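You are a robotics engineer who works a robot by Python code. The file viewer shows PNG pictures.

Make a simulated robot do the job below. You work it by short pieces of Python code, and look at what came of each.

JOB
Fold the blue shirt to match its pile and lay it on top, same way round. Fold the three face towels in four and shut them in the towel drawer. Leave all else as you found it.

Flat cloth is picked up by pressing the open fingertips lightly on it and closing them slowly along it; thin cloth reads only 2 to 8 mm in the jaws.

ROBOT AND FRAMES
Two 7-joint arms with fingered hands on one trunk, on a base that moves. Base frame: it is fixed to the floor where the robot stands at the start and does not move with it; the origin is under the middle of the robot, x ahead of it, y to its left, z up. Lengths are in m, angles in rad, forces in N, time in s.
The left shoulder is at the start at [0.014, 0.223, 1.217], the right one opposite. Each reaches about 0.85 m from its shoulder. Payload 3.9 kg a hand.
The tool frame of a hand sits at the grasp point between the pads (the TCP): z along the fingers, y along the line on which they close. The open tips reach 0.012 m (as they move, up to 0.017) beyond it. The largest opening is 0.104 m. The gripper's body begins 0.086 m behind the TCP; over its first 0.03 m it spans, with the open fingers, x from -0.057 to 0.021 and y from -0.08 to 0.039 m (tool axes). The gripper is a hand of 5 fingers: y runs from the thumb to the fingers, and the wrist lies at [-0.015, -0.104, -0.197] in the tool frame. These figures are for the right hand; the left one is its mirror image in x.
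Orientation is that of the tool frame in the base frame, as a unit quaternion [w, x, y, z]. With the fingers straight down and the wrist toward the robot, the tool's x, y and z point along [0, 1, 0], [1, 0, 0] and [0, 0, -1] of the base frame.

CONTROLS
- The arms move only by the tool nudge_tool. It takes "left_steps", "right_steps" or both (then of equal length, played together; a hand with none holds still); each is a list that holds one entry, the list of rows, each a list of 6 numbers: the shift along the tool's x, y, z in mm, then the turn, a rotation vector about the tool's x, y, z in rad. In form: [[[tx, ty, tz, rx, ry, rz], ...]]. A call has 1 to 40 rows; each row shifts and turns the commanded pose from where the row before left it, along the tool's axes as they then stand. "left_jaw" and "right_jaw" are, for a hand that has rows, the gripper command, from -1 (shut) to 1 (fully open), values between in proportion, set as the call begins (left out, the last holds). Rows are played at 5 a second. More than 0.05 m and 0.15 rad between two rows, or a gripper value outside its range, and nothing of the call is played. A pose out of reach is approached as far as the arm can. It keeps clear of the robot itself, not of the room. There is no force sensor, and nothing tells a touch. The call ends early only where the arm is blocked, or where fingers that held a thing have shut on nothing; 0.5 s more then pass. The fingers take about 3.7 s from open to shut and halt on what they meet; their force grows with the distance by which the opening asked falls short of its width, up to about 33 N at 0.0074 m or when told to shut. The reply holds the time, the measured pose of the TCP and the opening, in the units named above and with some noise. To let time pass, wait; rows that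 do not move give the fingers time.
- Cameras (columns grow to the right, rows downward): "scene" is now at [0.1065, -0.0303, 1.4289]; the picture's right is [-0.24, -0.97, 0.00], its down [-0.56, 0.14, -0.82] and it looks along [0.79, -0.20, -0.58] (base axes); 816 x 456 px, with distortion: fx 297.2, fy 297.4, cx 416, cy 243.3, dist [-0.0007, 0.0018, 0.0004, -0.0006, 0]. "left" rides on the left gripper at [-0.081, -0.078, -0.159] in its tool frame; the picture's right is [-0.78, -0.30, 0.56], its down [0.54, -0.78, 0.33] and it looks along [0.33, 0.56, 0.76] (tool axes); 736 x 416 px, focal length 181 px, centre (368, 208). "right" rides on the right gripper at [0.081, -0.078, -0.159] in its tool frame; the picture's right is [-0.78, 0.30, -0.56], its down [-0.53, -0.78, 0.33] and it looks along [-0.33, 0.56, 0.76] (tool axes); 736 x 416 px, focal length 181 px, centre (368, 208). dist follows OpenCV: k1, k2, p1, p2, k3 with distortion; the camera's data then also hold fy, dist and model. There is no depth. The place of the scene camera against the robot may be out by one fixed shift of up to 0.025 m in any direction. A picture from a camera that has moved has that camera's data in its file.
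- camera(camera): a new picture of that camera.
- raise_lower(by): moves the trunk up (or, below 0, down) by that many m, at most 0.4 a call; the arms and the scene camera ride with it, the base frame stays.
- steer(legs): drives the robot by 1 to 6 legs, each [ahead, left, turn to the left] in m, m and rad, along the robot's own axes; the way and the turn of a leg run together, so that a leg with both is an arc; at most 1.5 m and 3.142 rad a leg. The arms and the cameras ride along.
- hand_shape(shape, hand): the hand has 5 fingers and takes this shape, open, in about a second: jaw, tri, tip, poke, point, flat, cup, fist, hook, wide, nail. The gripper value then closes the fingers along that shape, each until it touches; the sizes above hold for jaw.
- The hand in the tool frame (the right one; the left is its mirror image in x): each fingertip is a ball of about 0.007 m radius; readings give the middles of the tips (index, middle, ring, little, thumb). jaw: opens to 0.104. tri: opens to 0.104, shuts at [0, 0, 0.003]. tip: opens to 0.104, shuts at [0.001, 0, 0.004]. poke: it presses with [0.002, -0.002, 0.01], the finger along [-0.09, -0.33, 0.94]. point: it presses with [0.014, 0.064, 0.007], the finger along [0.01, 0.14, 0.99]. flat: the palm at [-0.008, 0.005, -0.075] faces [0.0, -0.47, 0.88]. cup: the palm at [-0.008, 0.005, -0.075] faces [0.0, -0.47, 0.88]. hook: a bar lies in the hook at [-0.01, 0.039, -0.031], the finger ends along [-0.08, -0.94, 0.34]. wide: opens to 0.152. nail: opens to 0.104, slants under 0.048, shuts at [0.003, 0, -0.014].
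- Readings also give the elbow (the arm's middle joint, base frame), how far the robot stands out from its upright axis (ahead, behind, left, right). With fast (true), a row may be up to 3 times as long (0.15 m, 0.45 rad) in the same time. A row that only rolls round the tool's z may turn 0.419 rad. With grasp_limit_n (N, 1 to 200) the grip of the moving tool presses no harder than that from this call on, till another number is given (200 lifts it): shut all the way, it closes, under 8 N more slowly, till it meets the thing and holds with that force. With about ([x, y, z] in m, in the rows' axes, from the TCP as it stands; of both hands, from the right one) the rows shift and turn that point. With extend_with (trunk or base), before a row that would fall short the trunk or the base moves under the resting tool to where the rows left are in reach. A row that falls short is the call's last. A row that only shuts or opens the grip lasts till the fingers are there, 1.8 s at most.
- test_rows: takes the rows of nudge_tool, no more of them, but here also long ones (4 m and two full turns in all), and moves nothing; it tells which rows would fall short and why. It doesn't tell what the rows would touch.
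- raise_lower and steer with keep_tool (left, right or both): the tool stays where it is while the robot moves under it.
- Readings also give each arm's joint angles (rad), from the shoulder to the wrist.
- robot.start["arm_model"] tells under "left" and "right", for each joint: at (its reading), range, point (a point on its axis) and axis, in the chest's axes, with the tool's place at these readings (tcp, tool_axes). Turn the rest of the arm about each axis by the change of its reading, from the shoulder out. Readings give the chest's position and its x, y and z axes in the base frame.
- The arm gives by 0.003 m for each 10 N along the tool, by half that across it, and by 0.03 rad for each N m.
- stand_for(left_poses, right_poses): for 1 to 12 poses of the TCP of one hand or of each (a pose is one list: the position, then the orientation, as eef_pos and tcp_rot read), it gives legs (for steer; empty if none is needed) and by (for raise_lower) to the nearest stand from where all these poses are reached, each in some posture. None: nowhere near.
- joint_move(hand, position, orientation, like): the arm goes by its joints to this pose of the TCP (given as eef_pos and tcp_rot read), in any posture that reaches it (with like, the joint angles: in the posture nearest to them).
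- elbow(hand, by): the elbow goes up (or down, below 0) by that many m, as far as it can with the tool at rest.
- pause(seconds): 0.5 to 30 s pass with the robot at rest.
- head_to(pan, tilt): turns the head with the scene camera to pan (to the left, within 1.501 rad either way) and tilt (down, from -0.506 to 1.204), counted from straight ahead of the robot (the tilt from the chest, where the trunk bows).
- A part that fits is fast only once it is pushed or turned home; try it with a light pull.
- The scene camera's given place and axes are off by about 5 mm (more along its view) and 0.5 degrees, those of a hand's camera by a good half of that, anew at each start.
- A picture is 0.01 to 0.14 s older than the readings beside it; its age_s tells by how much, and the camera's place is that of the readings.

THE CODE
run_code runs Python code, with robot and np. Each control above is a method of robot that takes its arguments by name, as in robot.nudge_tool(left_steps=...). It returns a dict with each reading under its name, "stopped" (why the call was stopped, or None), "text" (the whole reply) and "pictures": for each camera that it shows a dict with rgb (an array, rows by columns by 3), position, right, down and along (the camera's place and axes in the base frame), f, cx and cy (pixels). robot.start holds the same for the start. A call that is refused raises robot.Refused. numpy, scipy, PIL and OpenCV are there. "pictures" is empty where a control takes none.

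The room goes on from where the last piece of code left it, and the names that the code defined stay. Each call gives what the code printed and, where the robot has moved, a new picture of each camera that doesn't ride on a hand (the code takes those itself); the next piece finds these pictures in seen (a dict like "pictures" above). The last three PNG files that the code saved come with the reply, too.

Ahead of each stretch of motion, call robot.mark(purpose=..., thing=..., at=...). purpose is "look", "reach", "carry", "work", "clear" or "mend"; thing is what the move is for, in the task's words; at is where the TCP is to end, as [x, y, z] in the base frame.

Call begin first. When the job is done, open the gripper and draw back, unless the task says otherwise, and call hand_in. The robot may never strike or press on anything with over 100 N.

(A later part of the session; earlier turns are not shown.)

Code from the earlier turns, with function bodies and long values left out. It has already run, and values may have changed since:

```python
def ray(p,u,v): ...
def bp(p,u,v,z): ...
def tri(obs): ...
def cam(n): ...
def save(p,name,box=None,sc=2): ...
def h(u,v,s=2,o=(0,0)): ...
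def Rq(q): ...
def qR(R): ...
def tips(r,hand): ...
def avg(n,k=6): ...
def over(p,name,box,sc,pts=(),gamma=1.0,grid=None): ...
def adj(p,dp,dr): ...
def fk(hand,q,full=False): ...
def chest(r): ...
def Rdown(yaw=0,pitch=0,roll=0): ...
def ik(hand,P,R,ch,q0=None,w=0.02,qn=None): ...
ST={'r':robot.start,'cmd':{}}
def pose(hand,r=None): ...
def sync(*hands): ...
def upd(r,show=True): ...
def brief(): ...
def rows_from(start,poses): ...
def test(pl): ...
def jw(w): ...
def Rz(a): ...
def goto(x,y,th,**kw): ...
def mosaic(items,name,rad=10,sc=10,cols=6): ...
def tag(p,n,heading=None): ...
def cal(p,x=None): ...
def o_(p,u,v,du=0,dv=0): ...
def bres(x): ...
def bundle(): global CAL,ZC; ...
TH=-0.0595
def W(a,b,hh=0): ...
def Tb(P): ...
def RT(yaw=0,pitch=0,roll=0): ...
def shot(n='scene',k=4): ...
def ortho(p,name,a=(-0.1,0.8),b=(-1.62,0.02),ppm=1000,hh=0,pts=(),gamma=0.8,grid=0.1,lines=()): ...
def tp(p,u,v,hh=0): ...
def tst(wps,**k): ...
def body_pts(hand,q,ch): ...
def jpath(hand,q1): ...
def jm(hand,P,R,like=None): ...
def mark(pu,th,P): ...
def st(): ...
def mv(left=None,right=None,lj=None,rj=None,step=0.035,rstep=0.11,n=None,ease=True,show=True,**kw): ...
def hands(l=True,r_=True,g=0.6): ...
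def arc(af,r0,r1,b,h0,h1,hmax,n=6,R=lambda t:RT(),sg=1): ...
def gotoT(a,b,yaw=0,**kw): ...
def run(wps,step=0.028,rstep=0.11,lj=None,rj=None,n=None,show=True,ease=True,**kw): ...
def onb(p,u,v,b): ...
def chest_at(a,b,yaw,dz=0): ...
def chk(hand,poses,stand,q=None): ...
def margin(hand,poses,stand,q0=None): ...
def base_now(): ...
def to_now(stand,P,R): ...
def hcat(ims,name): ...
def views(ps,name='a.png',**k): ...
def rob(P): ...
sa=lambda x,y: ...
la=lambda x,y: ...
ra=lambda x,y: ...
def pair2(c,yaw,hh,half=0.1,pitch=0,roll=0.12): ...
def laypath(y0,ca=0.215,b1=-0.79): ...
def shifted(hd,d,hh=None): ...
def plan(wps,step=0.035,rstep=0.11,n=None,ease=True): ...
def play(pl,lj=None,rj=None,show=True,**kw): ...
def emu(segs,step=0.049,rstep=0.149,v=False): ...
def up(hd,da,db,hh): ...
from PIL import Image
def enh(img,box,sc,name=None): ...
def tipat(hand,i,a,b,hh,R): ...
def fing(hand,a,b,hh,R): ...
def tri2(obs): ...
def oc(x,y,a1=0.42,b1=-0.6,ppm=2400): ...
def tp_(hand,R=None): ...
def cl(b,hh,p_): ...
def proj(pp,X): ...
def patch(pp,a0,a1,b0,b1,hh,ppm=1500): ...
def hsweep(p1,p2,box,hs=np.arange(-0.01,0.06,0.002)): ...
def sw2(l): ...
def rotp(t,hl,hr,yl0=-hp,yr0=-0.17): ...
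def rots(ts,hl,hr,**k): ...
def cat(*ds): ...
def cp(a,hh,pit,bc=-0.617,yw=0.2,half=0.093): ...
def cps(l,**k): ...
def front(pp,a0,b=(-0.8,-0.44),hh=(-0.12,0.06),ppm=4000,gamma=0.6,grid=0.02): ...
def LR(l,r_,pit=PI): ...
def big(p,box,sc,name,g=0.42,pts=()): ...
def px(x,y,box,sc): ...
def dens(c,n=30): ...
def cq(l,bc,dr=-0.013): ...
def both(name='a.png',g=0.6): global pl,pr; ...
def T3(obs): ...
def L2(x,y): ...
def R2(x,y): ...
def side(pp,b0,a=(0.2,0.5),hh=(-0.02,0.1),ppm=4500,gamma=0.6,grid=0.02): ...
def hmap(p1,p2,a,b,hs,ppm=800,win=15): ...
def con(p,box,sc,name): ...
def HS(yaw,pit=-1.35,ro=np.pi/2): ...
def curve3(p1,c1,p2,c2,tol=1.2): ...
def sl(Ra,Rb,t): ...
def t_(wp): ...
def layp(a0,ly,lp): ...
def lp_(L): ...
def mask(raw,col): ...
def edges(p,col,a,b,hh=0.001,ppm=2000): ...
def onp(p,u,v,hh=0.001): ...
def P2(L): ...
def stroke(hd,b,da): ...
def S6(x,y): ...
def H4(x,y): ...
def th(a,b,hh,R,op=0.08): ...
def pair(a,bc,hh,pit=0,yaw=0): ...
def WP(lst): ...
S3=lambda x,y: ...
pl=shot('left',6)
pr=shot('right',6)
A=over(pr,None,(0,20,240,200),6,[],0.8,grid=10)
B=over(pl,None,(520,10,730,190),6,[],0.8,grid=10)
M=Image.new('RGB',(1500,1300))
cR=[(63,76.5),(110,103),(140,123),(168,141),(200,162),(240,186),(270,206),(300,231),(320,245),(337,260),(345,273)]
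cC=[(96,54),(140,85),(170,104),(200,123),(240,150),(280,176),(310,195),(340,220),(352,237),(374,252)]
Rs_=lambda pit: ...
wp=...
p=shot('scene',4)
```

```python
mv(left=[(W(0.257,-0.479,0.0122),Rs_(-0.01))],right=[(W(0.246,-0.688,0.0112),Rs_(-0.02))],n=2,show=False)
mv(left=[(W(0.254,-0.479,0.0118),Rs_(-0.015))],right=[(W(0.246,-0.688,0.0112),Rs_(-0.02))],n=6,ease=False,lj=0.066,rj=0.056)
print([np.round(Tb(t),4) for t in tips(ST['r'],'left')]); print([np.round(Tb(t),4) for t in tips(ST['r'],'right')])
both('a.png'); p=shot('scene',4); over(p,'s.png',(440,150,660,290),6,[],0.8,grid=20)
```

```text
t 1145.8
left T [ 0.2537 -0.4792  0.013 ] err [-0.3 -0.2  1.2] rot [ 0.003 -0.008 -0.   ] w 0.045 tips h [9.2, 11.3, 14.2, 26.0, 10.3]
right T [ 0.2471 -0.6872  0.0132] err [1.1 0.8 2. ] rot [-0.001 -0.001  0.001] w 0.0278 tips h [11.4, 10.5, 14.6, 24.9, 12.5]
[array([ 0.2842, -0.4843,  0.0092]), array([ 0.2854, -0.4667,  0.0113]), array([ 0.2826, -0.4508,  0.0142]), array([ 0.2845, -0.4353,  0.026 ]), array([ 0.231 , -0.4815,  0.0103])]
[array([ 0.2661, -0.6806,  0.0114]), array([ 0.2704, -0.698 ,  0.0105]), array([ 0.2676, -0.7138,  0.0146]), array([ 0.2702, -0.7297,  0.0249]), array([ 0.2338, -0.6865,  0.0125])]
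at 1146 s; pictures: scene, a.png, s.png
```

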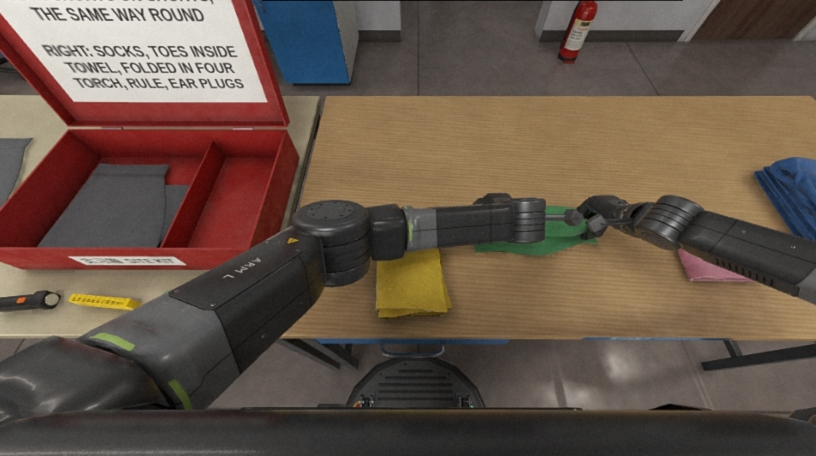

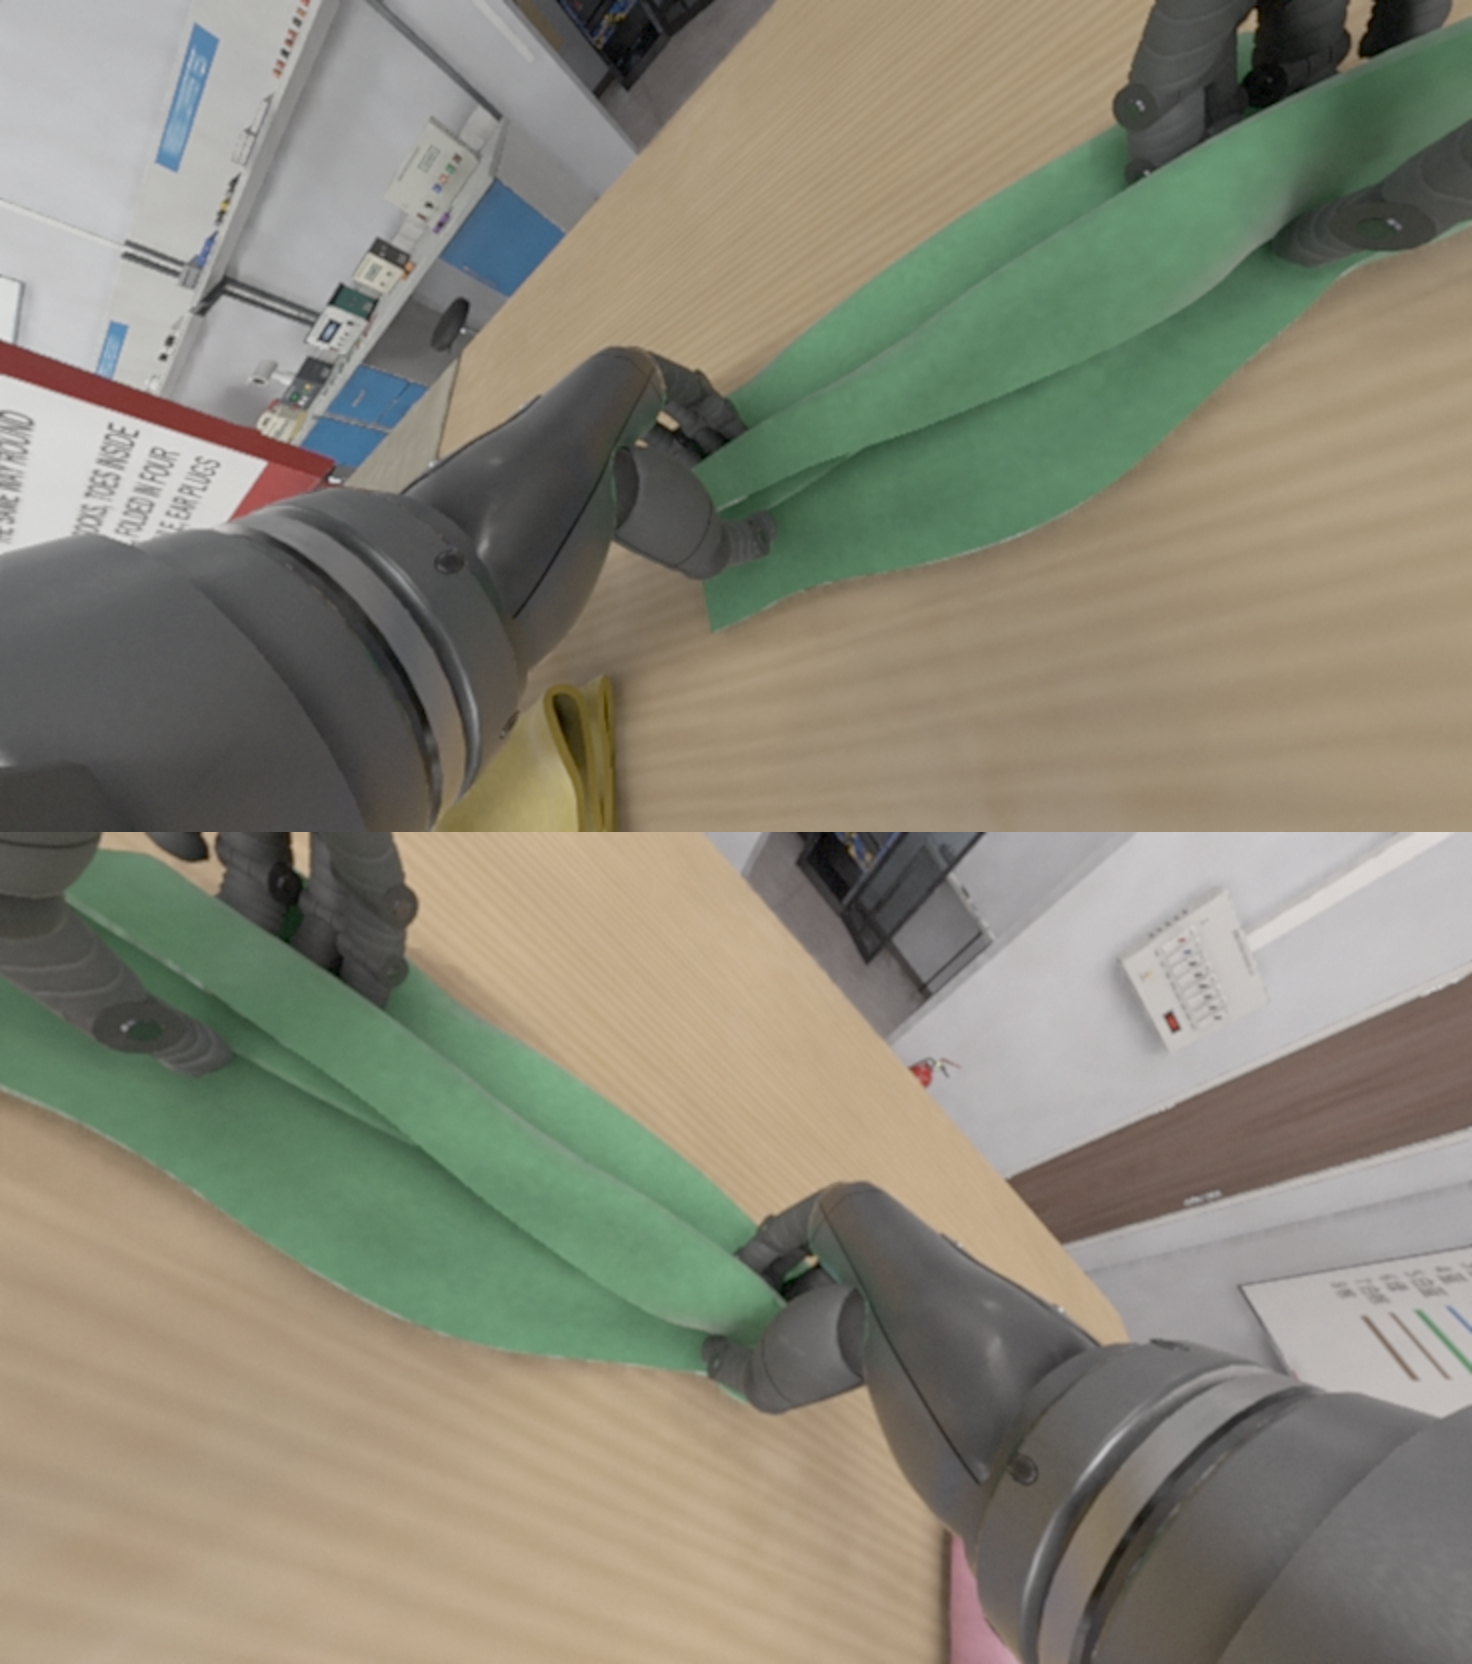

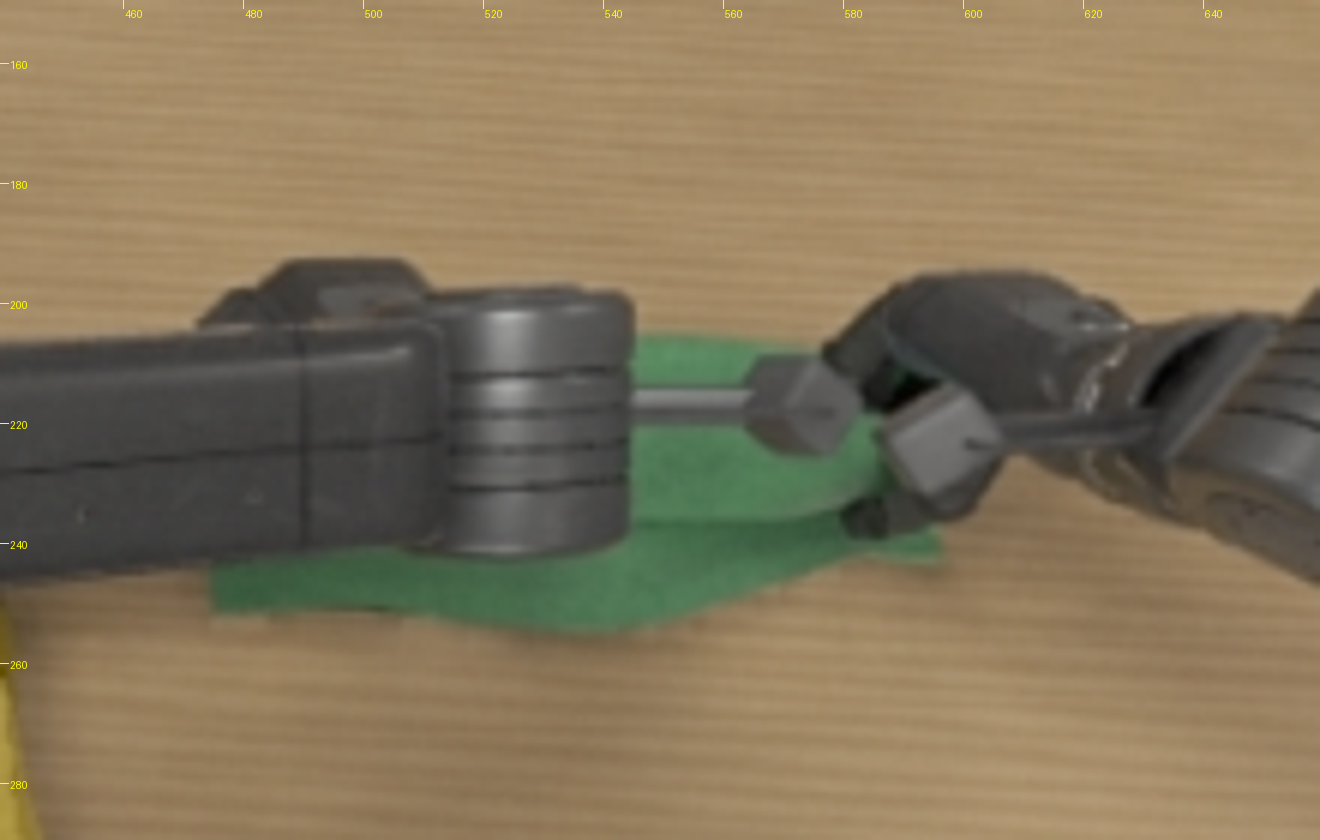

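```python
print(ST['r']['text']); print(jw(0.066),jw(0.056),jw(0.034))
```

```text
time_s: 1145.8
left_eef_pos: [0.9144, -0.6821, 0.797]
left_tcp_rot: [0.007, 0.717, 0.696, 0.009]
left_width: 0.045
left_shape: jaw
left_fingertips: [[-0.0061, 0.0302, 0.0045], [0.0115, 0.032, 0.0025], [0.0275, 0.0297, -0.0004], [0.043, 0.0323, -0.0121], [-0.0017, -0.0229, 0.0022]]
left_joint angles: [1.014, -0.293, -1.609, 1.023, 0.353, -1.339, 1.539]
left_elbow: [0.747, -0.371, 1.052]
right_eef_pos: [0.8954, -0.8894, 0.7972]
right_tcp_rot: [0.008, 0.717, 0.697, 0.007]
right_width: 0.0278
right_shape: jaw
right_fingertips: [[0.006, 0.0192, 0.0022], [-0.0115, 0.0229, 0.0032], [-0.0272, 0.0197, -0.001], [-0.0432, 0.022, -0.0112], [0.0011, -0.0133, 0.0004]]
right_joint angles: [0.853, 1.264, -1.41, 1.717, 0.66, -0.552, 0.916]
right_elbow: [0.542, -0.998, 1.143]
left joints allow a turn about the tool's z of: [1.222, 0.0]
right joints allow a turn about the tool's z of: [2.793, -0.175]
trunk travel left (down, up): [-0.334, 0.058]
robot x, y, heading: [0.4689, -0.4634, -0.058]
stands out: [0.52, 0.35, 0.29, 0.6]
chest position: [0.4433, -0.465, 1.2192]
chest axes: [[0.9982, -0.0586, -0.014], [0.0586, 0.9983, 0.0026], [0.0138, -0.0034, 0.9999]]
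head pan, tilt: [-0.002, 1.051]
0.2692307692307694 0.0769230769230771 -0.34615384615384603
at 1146 s; pictures: none, as the robot has not moved
```

```python
mark('mend','green face towel',W(0.25,-0.47,0.03))
mv(left=[(W(0.254,-0.479,0.02),Rs_(-0.015)),(W(0.251,-0.472,0.031),Rs_(0.0))],right=[(W(0.247,-0.688,0.02),Rs_(-0.02)),(W(0.247,-0.694,0.031),Rs_(0.0))],n=3,lj=0.046,rj=0.042)
print([np.round(Tb(t),4) for t in tips(ST['r'],'left')]); print([np.round(Tb(t),4) for t in tips(ST['r'],'right')])
both('a.png'); p=shot('scene',4); over(p,'s.png',(440,150,660,290),6,[],0.8,grid=20)
```

```text
t 1147.4
left T [ 0.2503 -0.4715  0.0311] err [-0.7  0.5  0.1] rot [ 0.004  0.001 -0.   ] w 0.045 tips h [26.5, 27.7, 31.6, 43.3, 28.6]
right T [ 0.2474 -0.6937  0.0317] err [0.4 0.3 0.7] rot [ 0.001 -0.004 -0.002] w 0.04 tips h [27.5, 27.7, 30.5, 43.9, 28.1]
[array([ 0.2806, -0.4766,  0.0265]), array([ 0.2804, -0.4593,  0.0277]), array([ 0.2791, -0.4431,  0.0316]), array([ 0.2813, -0.4276,  0.0433]), array([ 0.2208, -0.4723,  0.0286])]
[array([ 0.2753, -0.6868,  0.0275]), array([ 0.2748, -0.7045,  0.0277]), array([ 0.2763, -0.7202,  0.0305]), array([ 0.2782, -0.7355,  0.0439]), array([ 0.2181, -0.6945,  0.0281])]
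at 1147 s; pictures: scene, a.png, s.png
```

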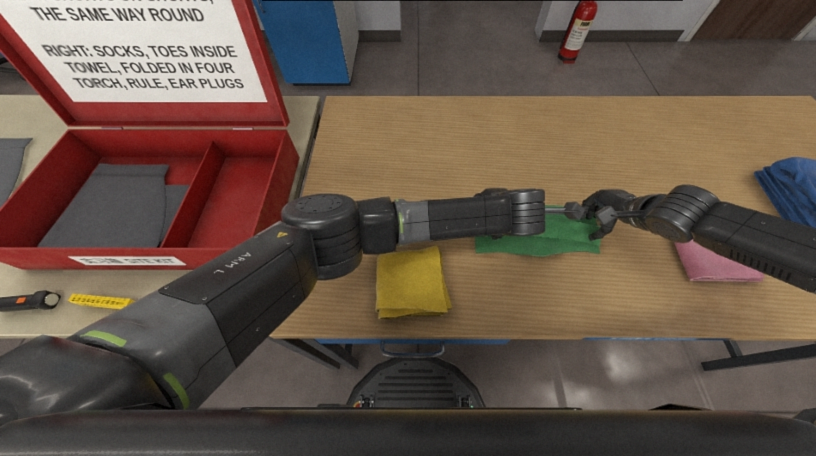

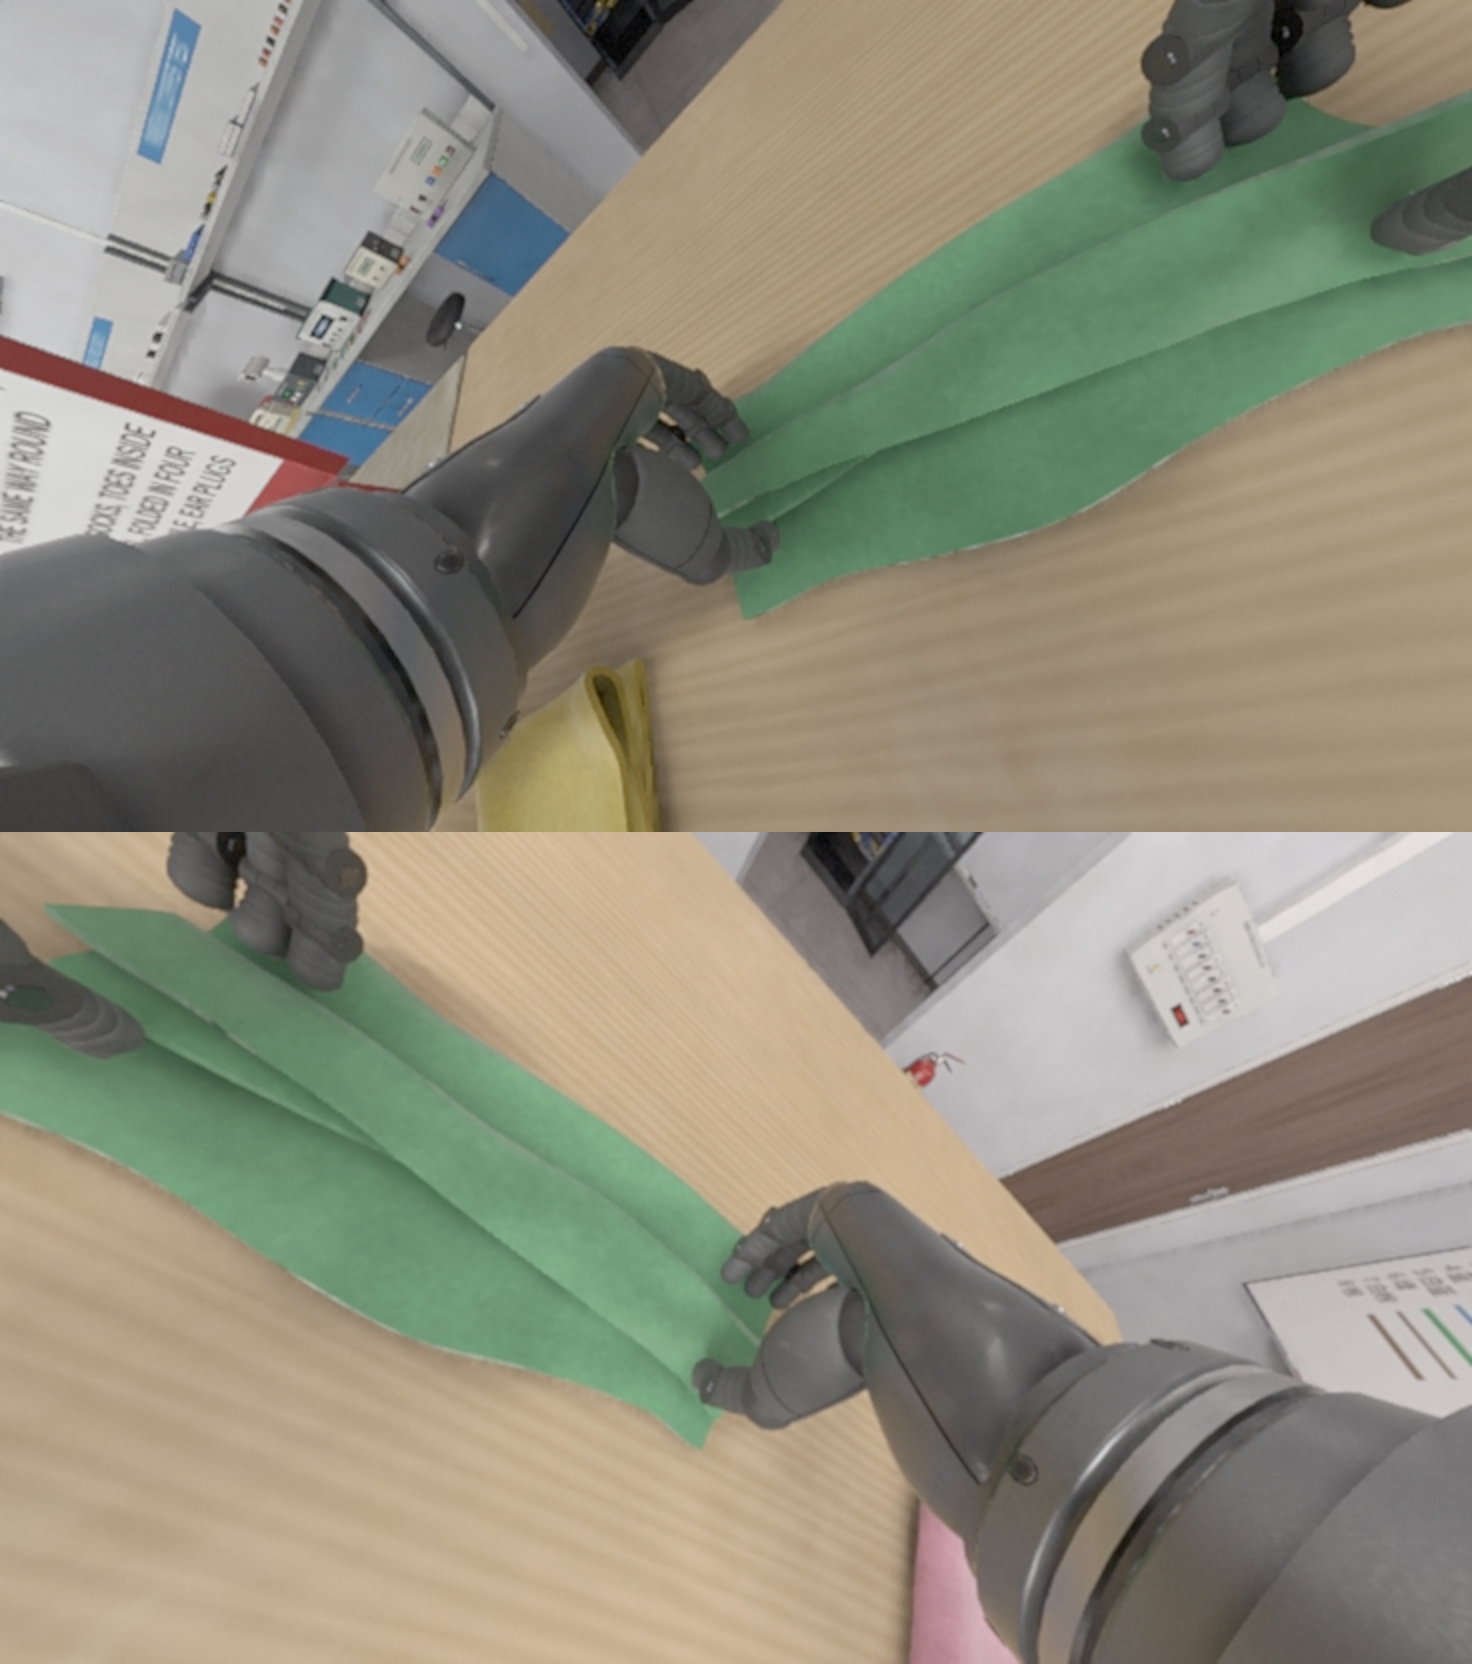

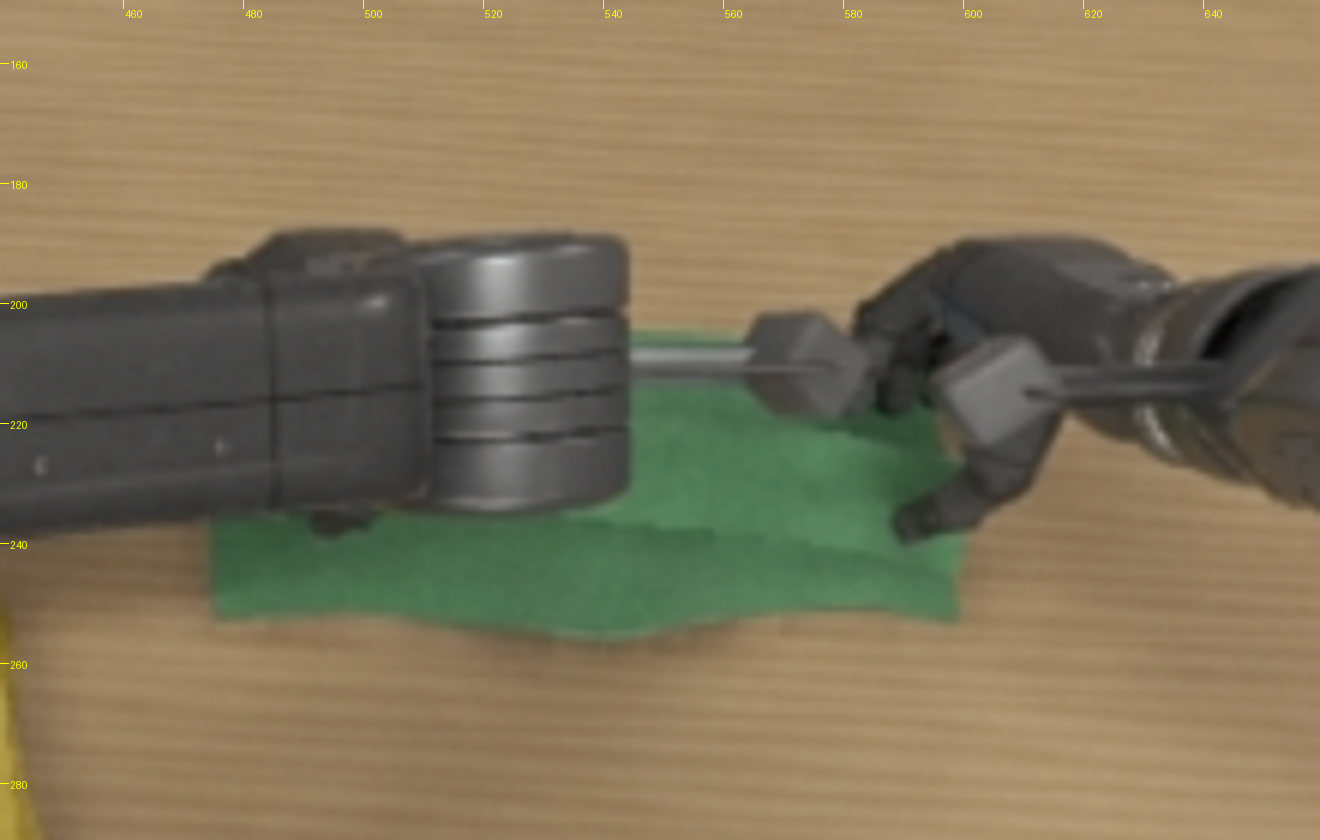

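```python
eL=[L2(*q)[1:] for q in [(722,516),(745,502),(790,485),(830,468),(868,455),(950,425),(1050,388),(1150,352),(1250,314),(1350,282),(1450,260)]]
eR=[R2(*q)[1:] for q in [(47,906),(100,950),(160,990),(215,1025),(280,1072),(340,1120),(385,1152),(470,1210),(560,1277),(640,1340),(700,1392)]]
for q in curve3(pl,eL[:5],pr,eR): print(q)
cL=[L2(*q)[1:] for q in [(705,478),(750,447),(800,420),(860,385)]]
cR=[R2(*q)[1:] for q in [(170,912),(230,945),(300,988),(380,1045),(460,1110),(540,1160),(620,1215),(700,1280),(760,1340)]]
for q in curve3(pl,cL,pr,cR): print('crest',q)
over(pl,'l.png',(330,190,470,320),8,[],0.8,grid=10); over(pr,'r.png',(0,10,230,190),6,[],0.8,grid=10);
```

```text
((360.75, 257.75), [1.442, 1.416, -2.934], 0.0)
((372.25, 250.75), [0.22, -0.494, 0.076], 0.5)
((394.75, 242.25), [0.21, -0.52, 0.096], 0.0)
((414.75, 233.75), [0.204, -0.536, 0.111], 0.0)
((433.75, 227.25), [0.22, -0.539, 0.061], 0.0)
crest ((352.25, 238.75), [0.272, -0.439, 0.015], 0.0)
crest ((374.75, 223.25), [0.263, -0.485, 0.036], 0.0)
crest ((399.75, 209.75), [0.243, -0.524, 0.067], 0.0)
crest ((429.75, 192.25), [0.293, -0.546, -0.022], 0.0)
at 1147 s; pictures: l.png, r.png
```

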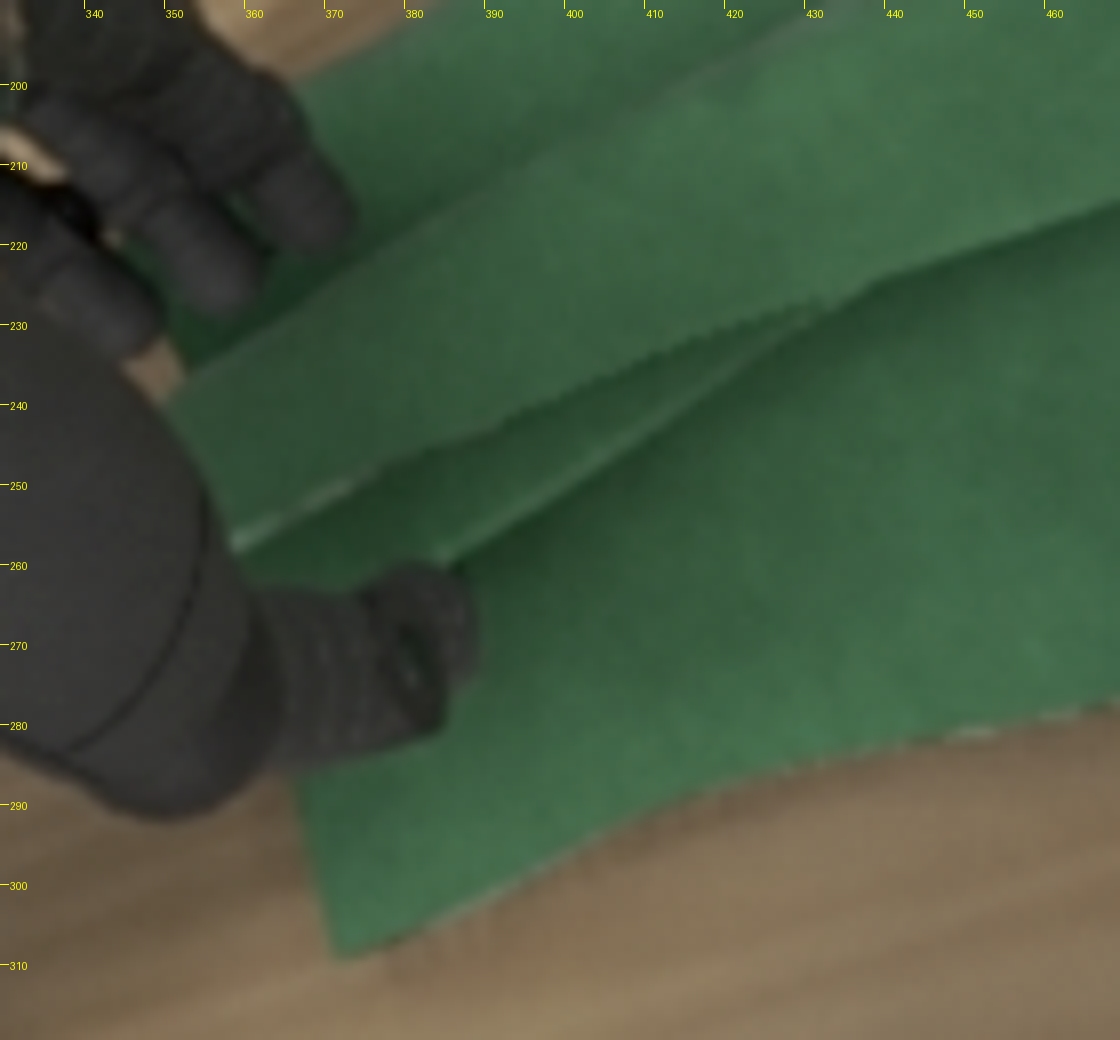

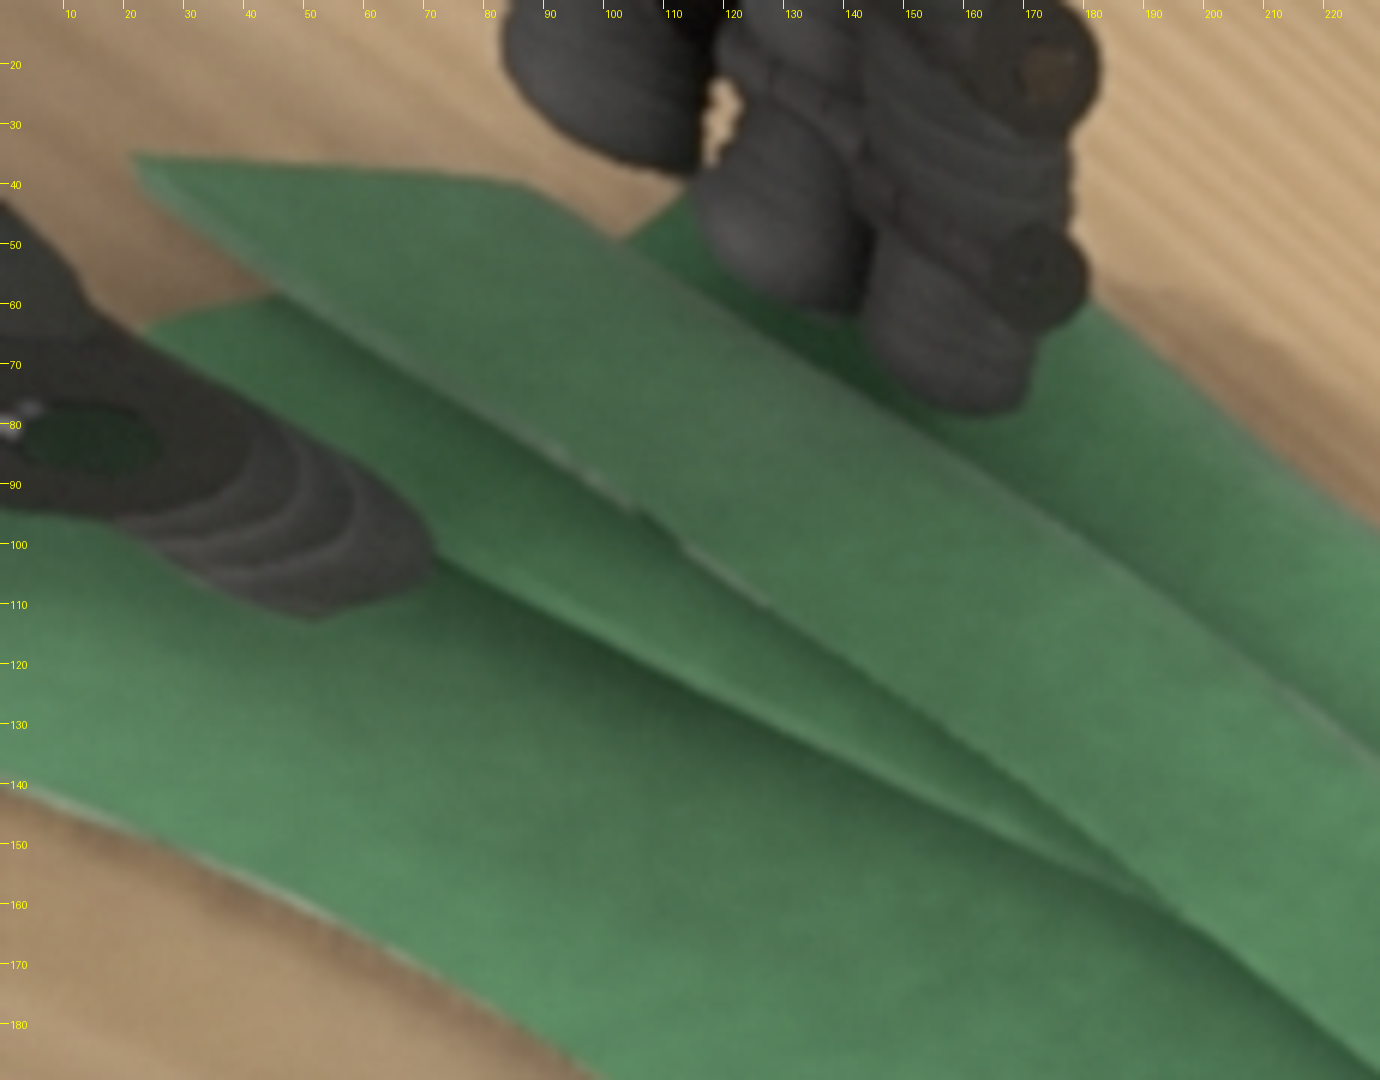

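```python
def atb(p_,u,v,b_):
    o=Tb(p_['position']); d=Rz(-TH)@ray(p_,u,v); return np.round(o+d*(b_-o[1])/d[1],4)
for b_ in(-0.43,-0.437,-0.444): print(b_,'corner',atb(pr,21,35,b_),'far bend',atb(pr,87,40,b_),'mid end',atb(pr,24,63,b_),atb(pr,46,58,b_))
print('junction',T3([(pl,432,228),(pr,192,160)]))
for u,v in [(60,67),(80,79),(105,95),(130,112),(160,133)]: print([onp(pr,u,v,hh).tolist() for hh in (0.015,0.025,0.035)])
print('near bend',[onp(pr,100,117,hh).tolist() for hh in (0.005,0.012)])
print('lower edge',[onp(*q).tolist() for q in [L2(745,619),L2(850,574),L2(1050,526),L2(1250,410),L2(1440,330),R2(702,1449)]])
print('fold',[onp(*q,0.008).tolist() for q in [R2(380,965),R2(600,1125),L2(1000,210),L2(1290,100)]])
```

```text
-0.43 corner [ 0.2462 -0.43    0.0195] far bend [ 0.2751 -0.43    0.0101] mid end [ 0.2377 -0.43    0.004 ] [ 0.2486 -0.43    0.0042]
-0.437 corner [ 0.2433 -0.437   0.0257] far bend [ 0.2711 -0.437   0.0167] mid end [ 0.2352 -0.437   0.0109] [ 0.2457 -0.437   0.011 ]
-0.444 corner [ 0.2405 -0.444   0.032 ] far bend [ 0.2672 -0.444   0.0233] mid end [ 0.2326 -0.444   0.0177] [ 0.2427 -0.444   0.0178]
junction (array([ 0.24 , -0.531,  0.005]), [[0.3, 0.5], [0.6, -0.5]])
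[[0.2437, -0.4482, 0.015], [0.2394, -0.4581, 0.025], [0.235, -0.4679, 0.035]]
[[0.2439, -0.4584, 0.015], [0.2395, -0.4676, 0.025], [0.2352, -0.4769, 0.035]]
[[0.2435, -0.4725, 0.015], [0.2392, -0.4809, 0.025], [0.2349, -0.4893, 0.035]]
[[0.2424, -0.4881, 0.015], [0.2382, -0.4957, 0.025], [0.2339, -0.5032, 0.035]]
[[0.2406, -0.5088, 0.015], [0.2365, -0.5151, 0.025], [0.2323, -0.5214, 0.035]]
near bend [[0.2317, -0.4761, 0.005], [0.2293, -0.4815, 0.012]]
lower edge [[0.1918, -0.4326, 0.001], [0.1931, -0.4974, 0.001], [0.1827, -0.5795, 0.001], [0.1942, -0.6496, 0.001], [0.195, -0.6943, 0.001], [0.1918, -0.7195, 0.001]]
fold [[0.3155, -0.4676, 0.008], [0.3178, -0.5832, 0.008], [0.3222, -0.6504, 0.008], [0.2864, -0.7337, 0.008]]
at 1147 s; pictures: none, as the robot has not moved
```

```python
mv(left=[(W(0.250,-0.470,0.0255),Rs_(0.12))],right=[(W(0.245,-0.694,0.027),Rs_(0.0))],n=2,show=False)
mv(left=[(W(0.237,-0.470,0.0255),Rs_(0.04))],right=[(W(0.240,-0.694,0.027),Rs_(0.0))],n=9,ease=False,lj=0,rj=0)
hw=0.1125
run(WP([(0.25,-0.582,0.075,0.0,0.03)]))
both('a.png'); p=shot('scene',4); over(p,'s.png',(440,150,660,290),6,[],0.8,grid=20)
```

```text
t 1151.1
left T [ 0.2369 -0.47    0.0262] err [-0.1 -0.   0.7] rot [ 0.002 -0.    -0.002] w 0.0 tips h [20.7, 21.0, 26.8, 38.0, 22.6]
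right T [ 0.2408 -0.6941  0.0281] err [ 0.8 -0.1  1.1] rot [ 0.001 -0.004 -0.002] w 0.0 tips h [23.1, 24.6, 26.9, 40.0, 24.1]
t 1152.7
left T [ 0.2471 -0.4693  0.0752] err [0.5 0.2 0.2] rot [ 0.003  0.006 -0.002] w 0.0 tips h [69.2, 69.6, 75.9, 87.1, 70.5]
right T [ 0.2538 -0.6943  0.0764] err [0.5 0.1 1.4] rot [-0.    -0.003 -0.002] w 0.0 tips h [71.4, 72.9, 76.1, 88.4, 72.0]
at 1153 s; pictures: scene, a.png, s.png
```

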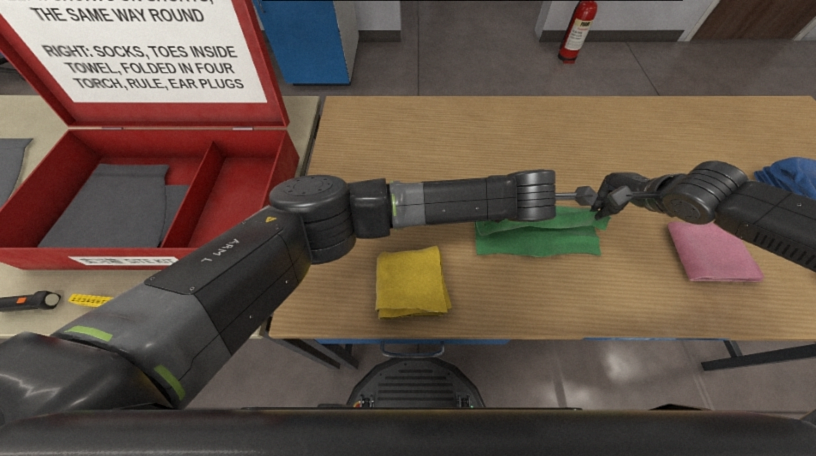

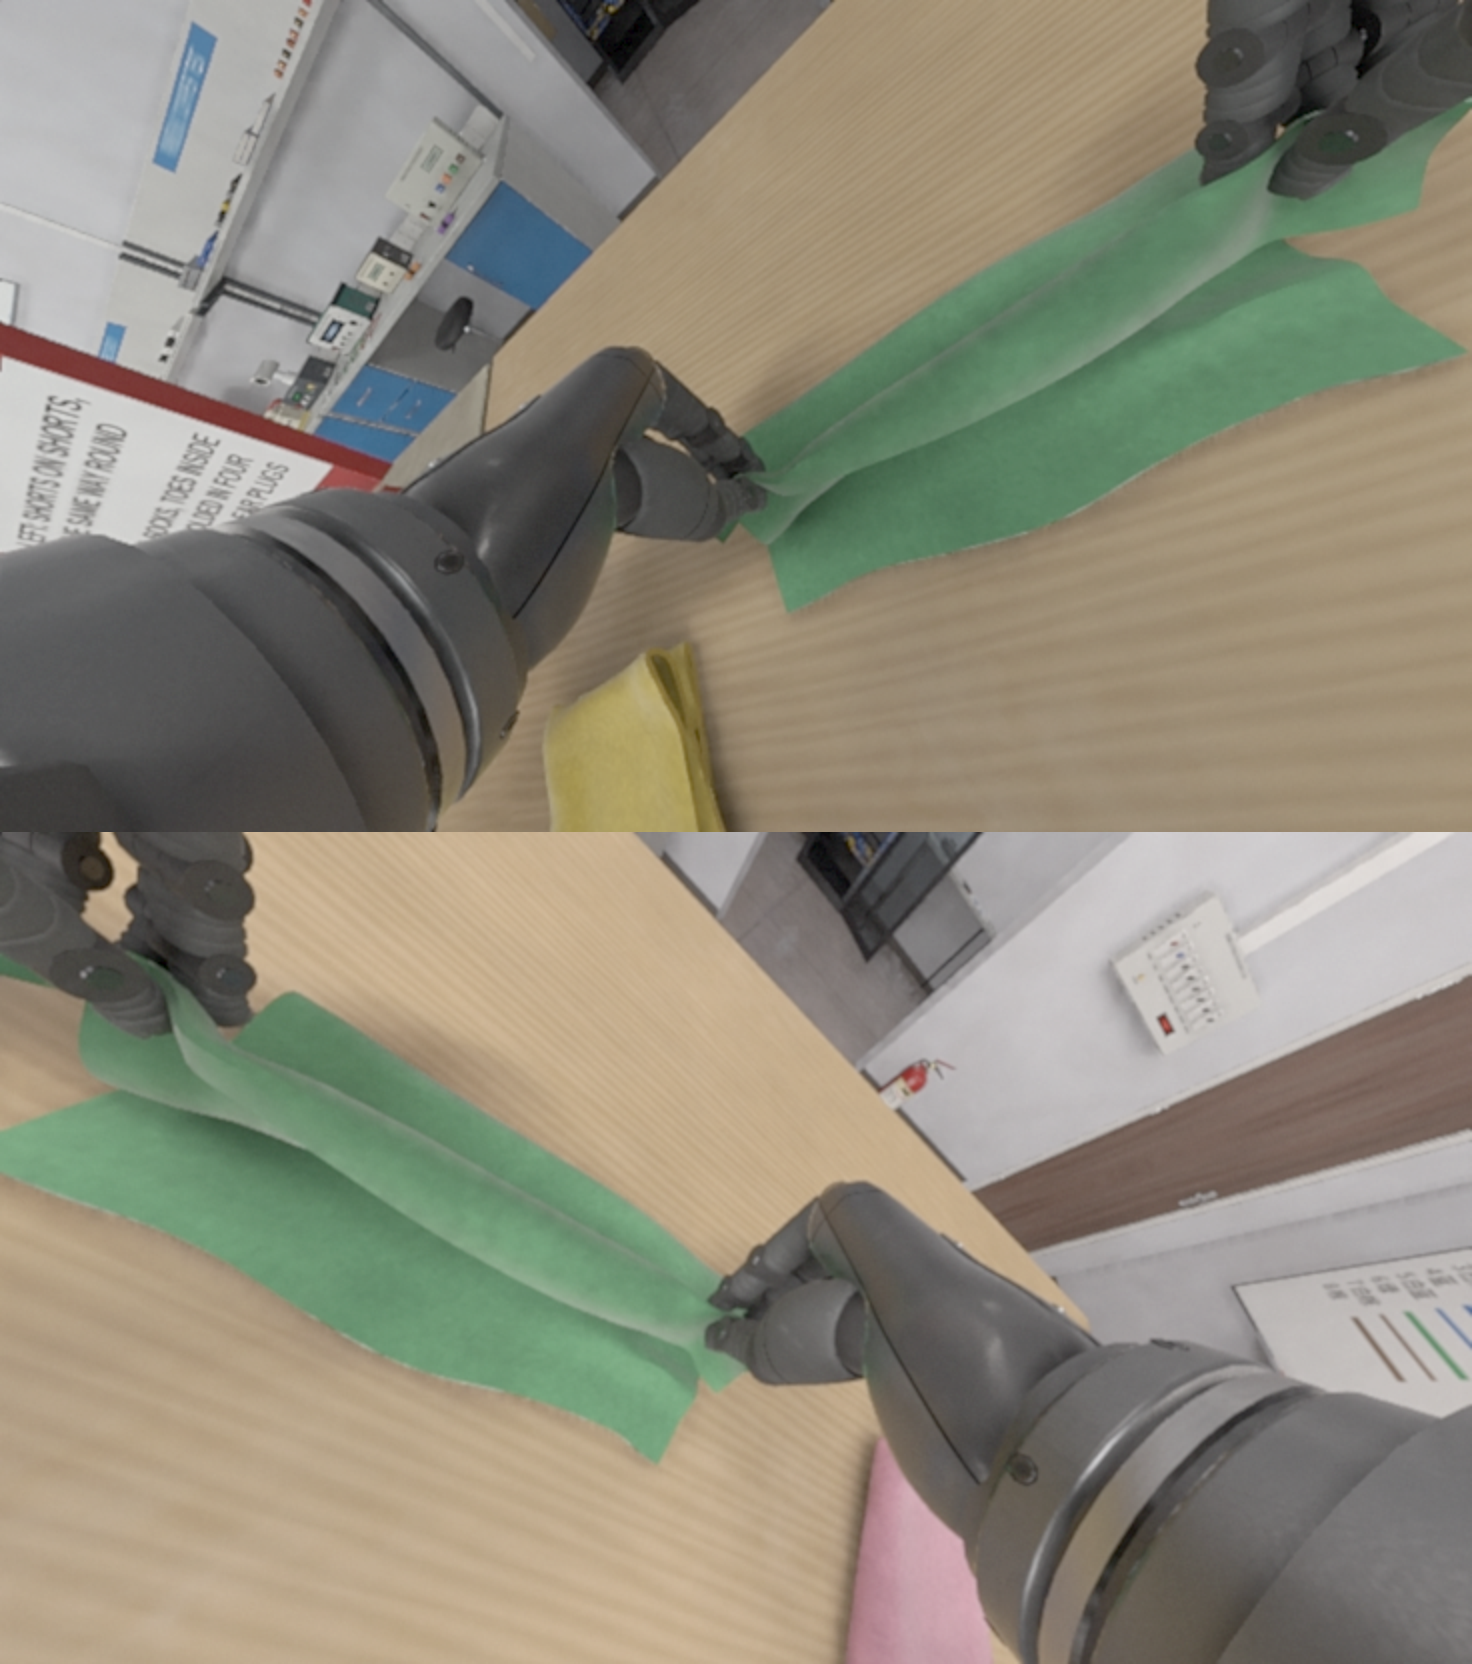

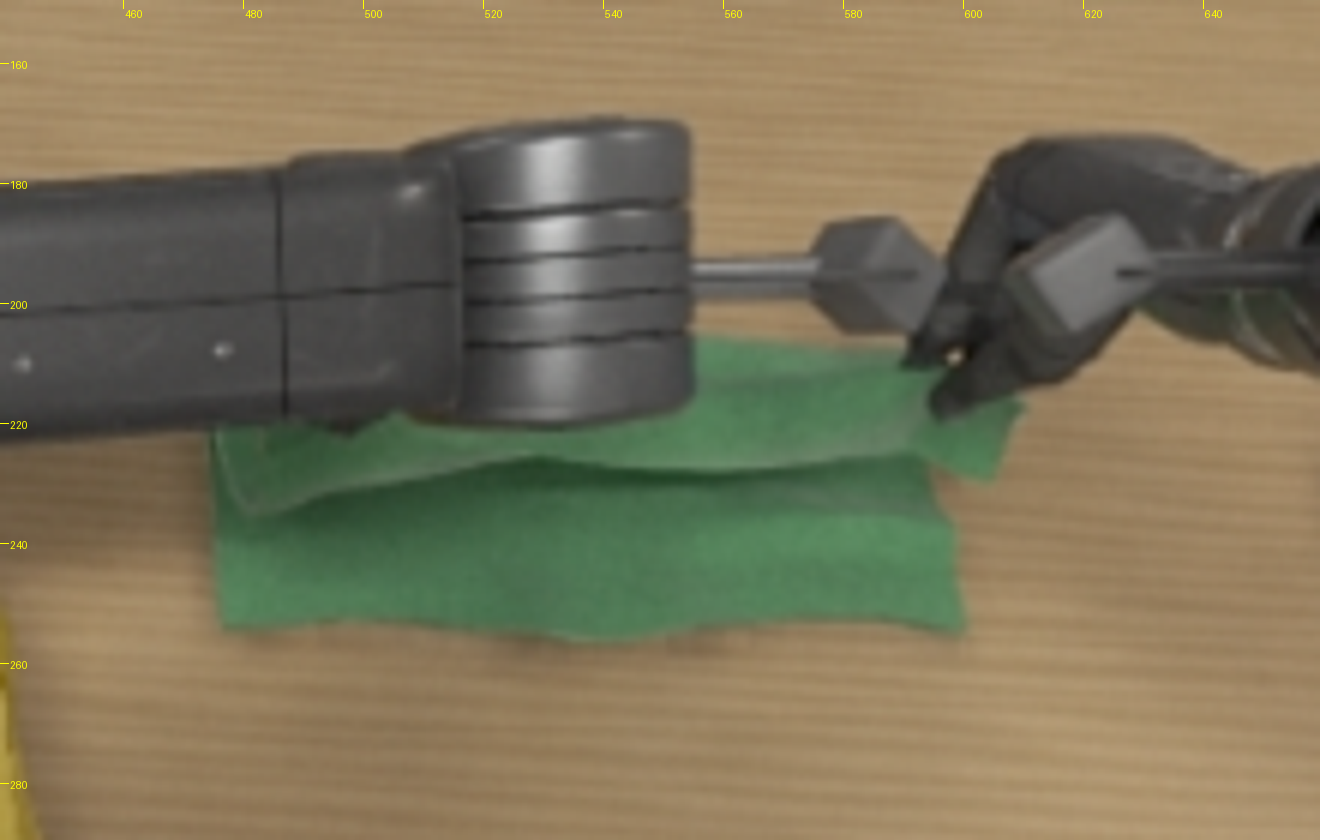

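```python
mark('work','green face towel',W(0.28,-0.47,0.045))
run(WP([(0.268,-0.582,0.15,0.0,0.02),(0.305,-0.582,0.178,0.0,0.0),(0.358,-0.582,0.118,0.0,0.0),(0.360,-0.582,0.078,0.0,0.0),(0.325,-0.582,0.056,0.0,0.0),(0.295,-0.582,0.052,0.0,0.0)]),step=0.02)
both('a.png'); p=shot('scene',4); over(p,'s.png',(440,150,660,290),6,[],0.8,grid=20)
```

```text
t 1157.8
left T [ 0.2956 -0.4699  0.0521] err [ 0.6 -0.4  0.1] rot [ 0.001  0.001 -0.001] w 0.0 tips h [46.1, 46.5, 52.7, 64.0, 47.4]
right T [ 0.2955 -0.6945  0.0529] err [0.5 0.  0.9] rot [-0.004 -0.001  0.003] w 0.0 tips h [47.9, 49.5, 52.7, 65.1, 48.5]
at 1158 s; pictures: scene, a.png, s.png
```

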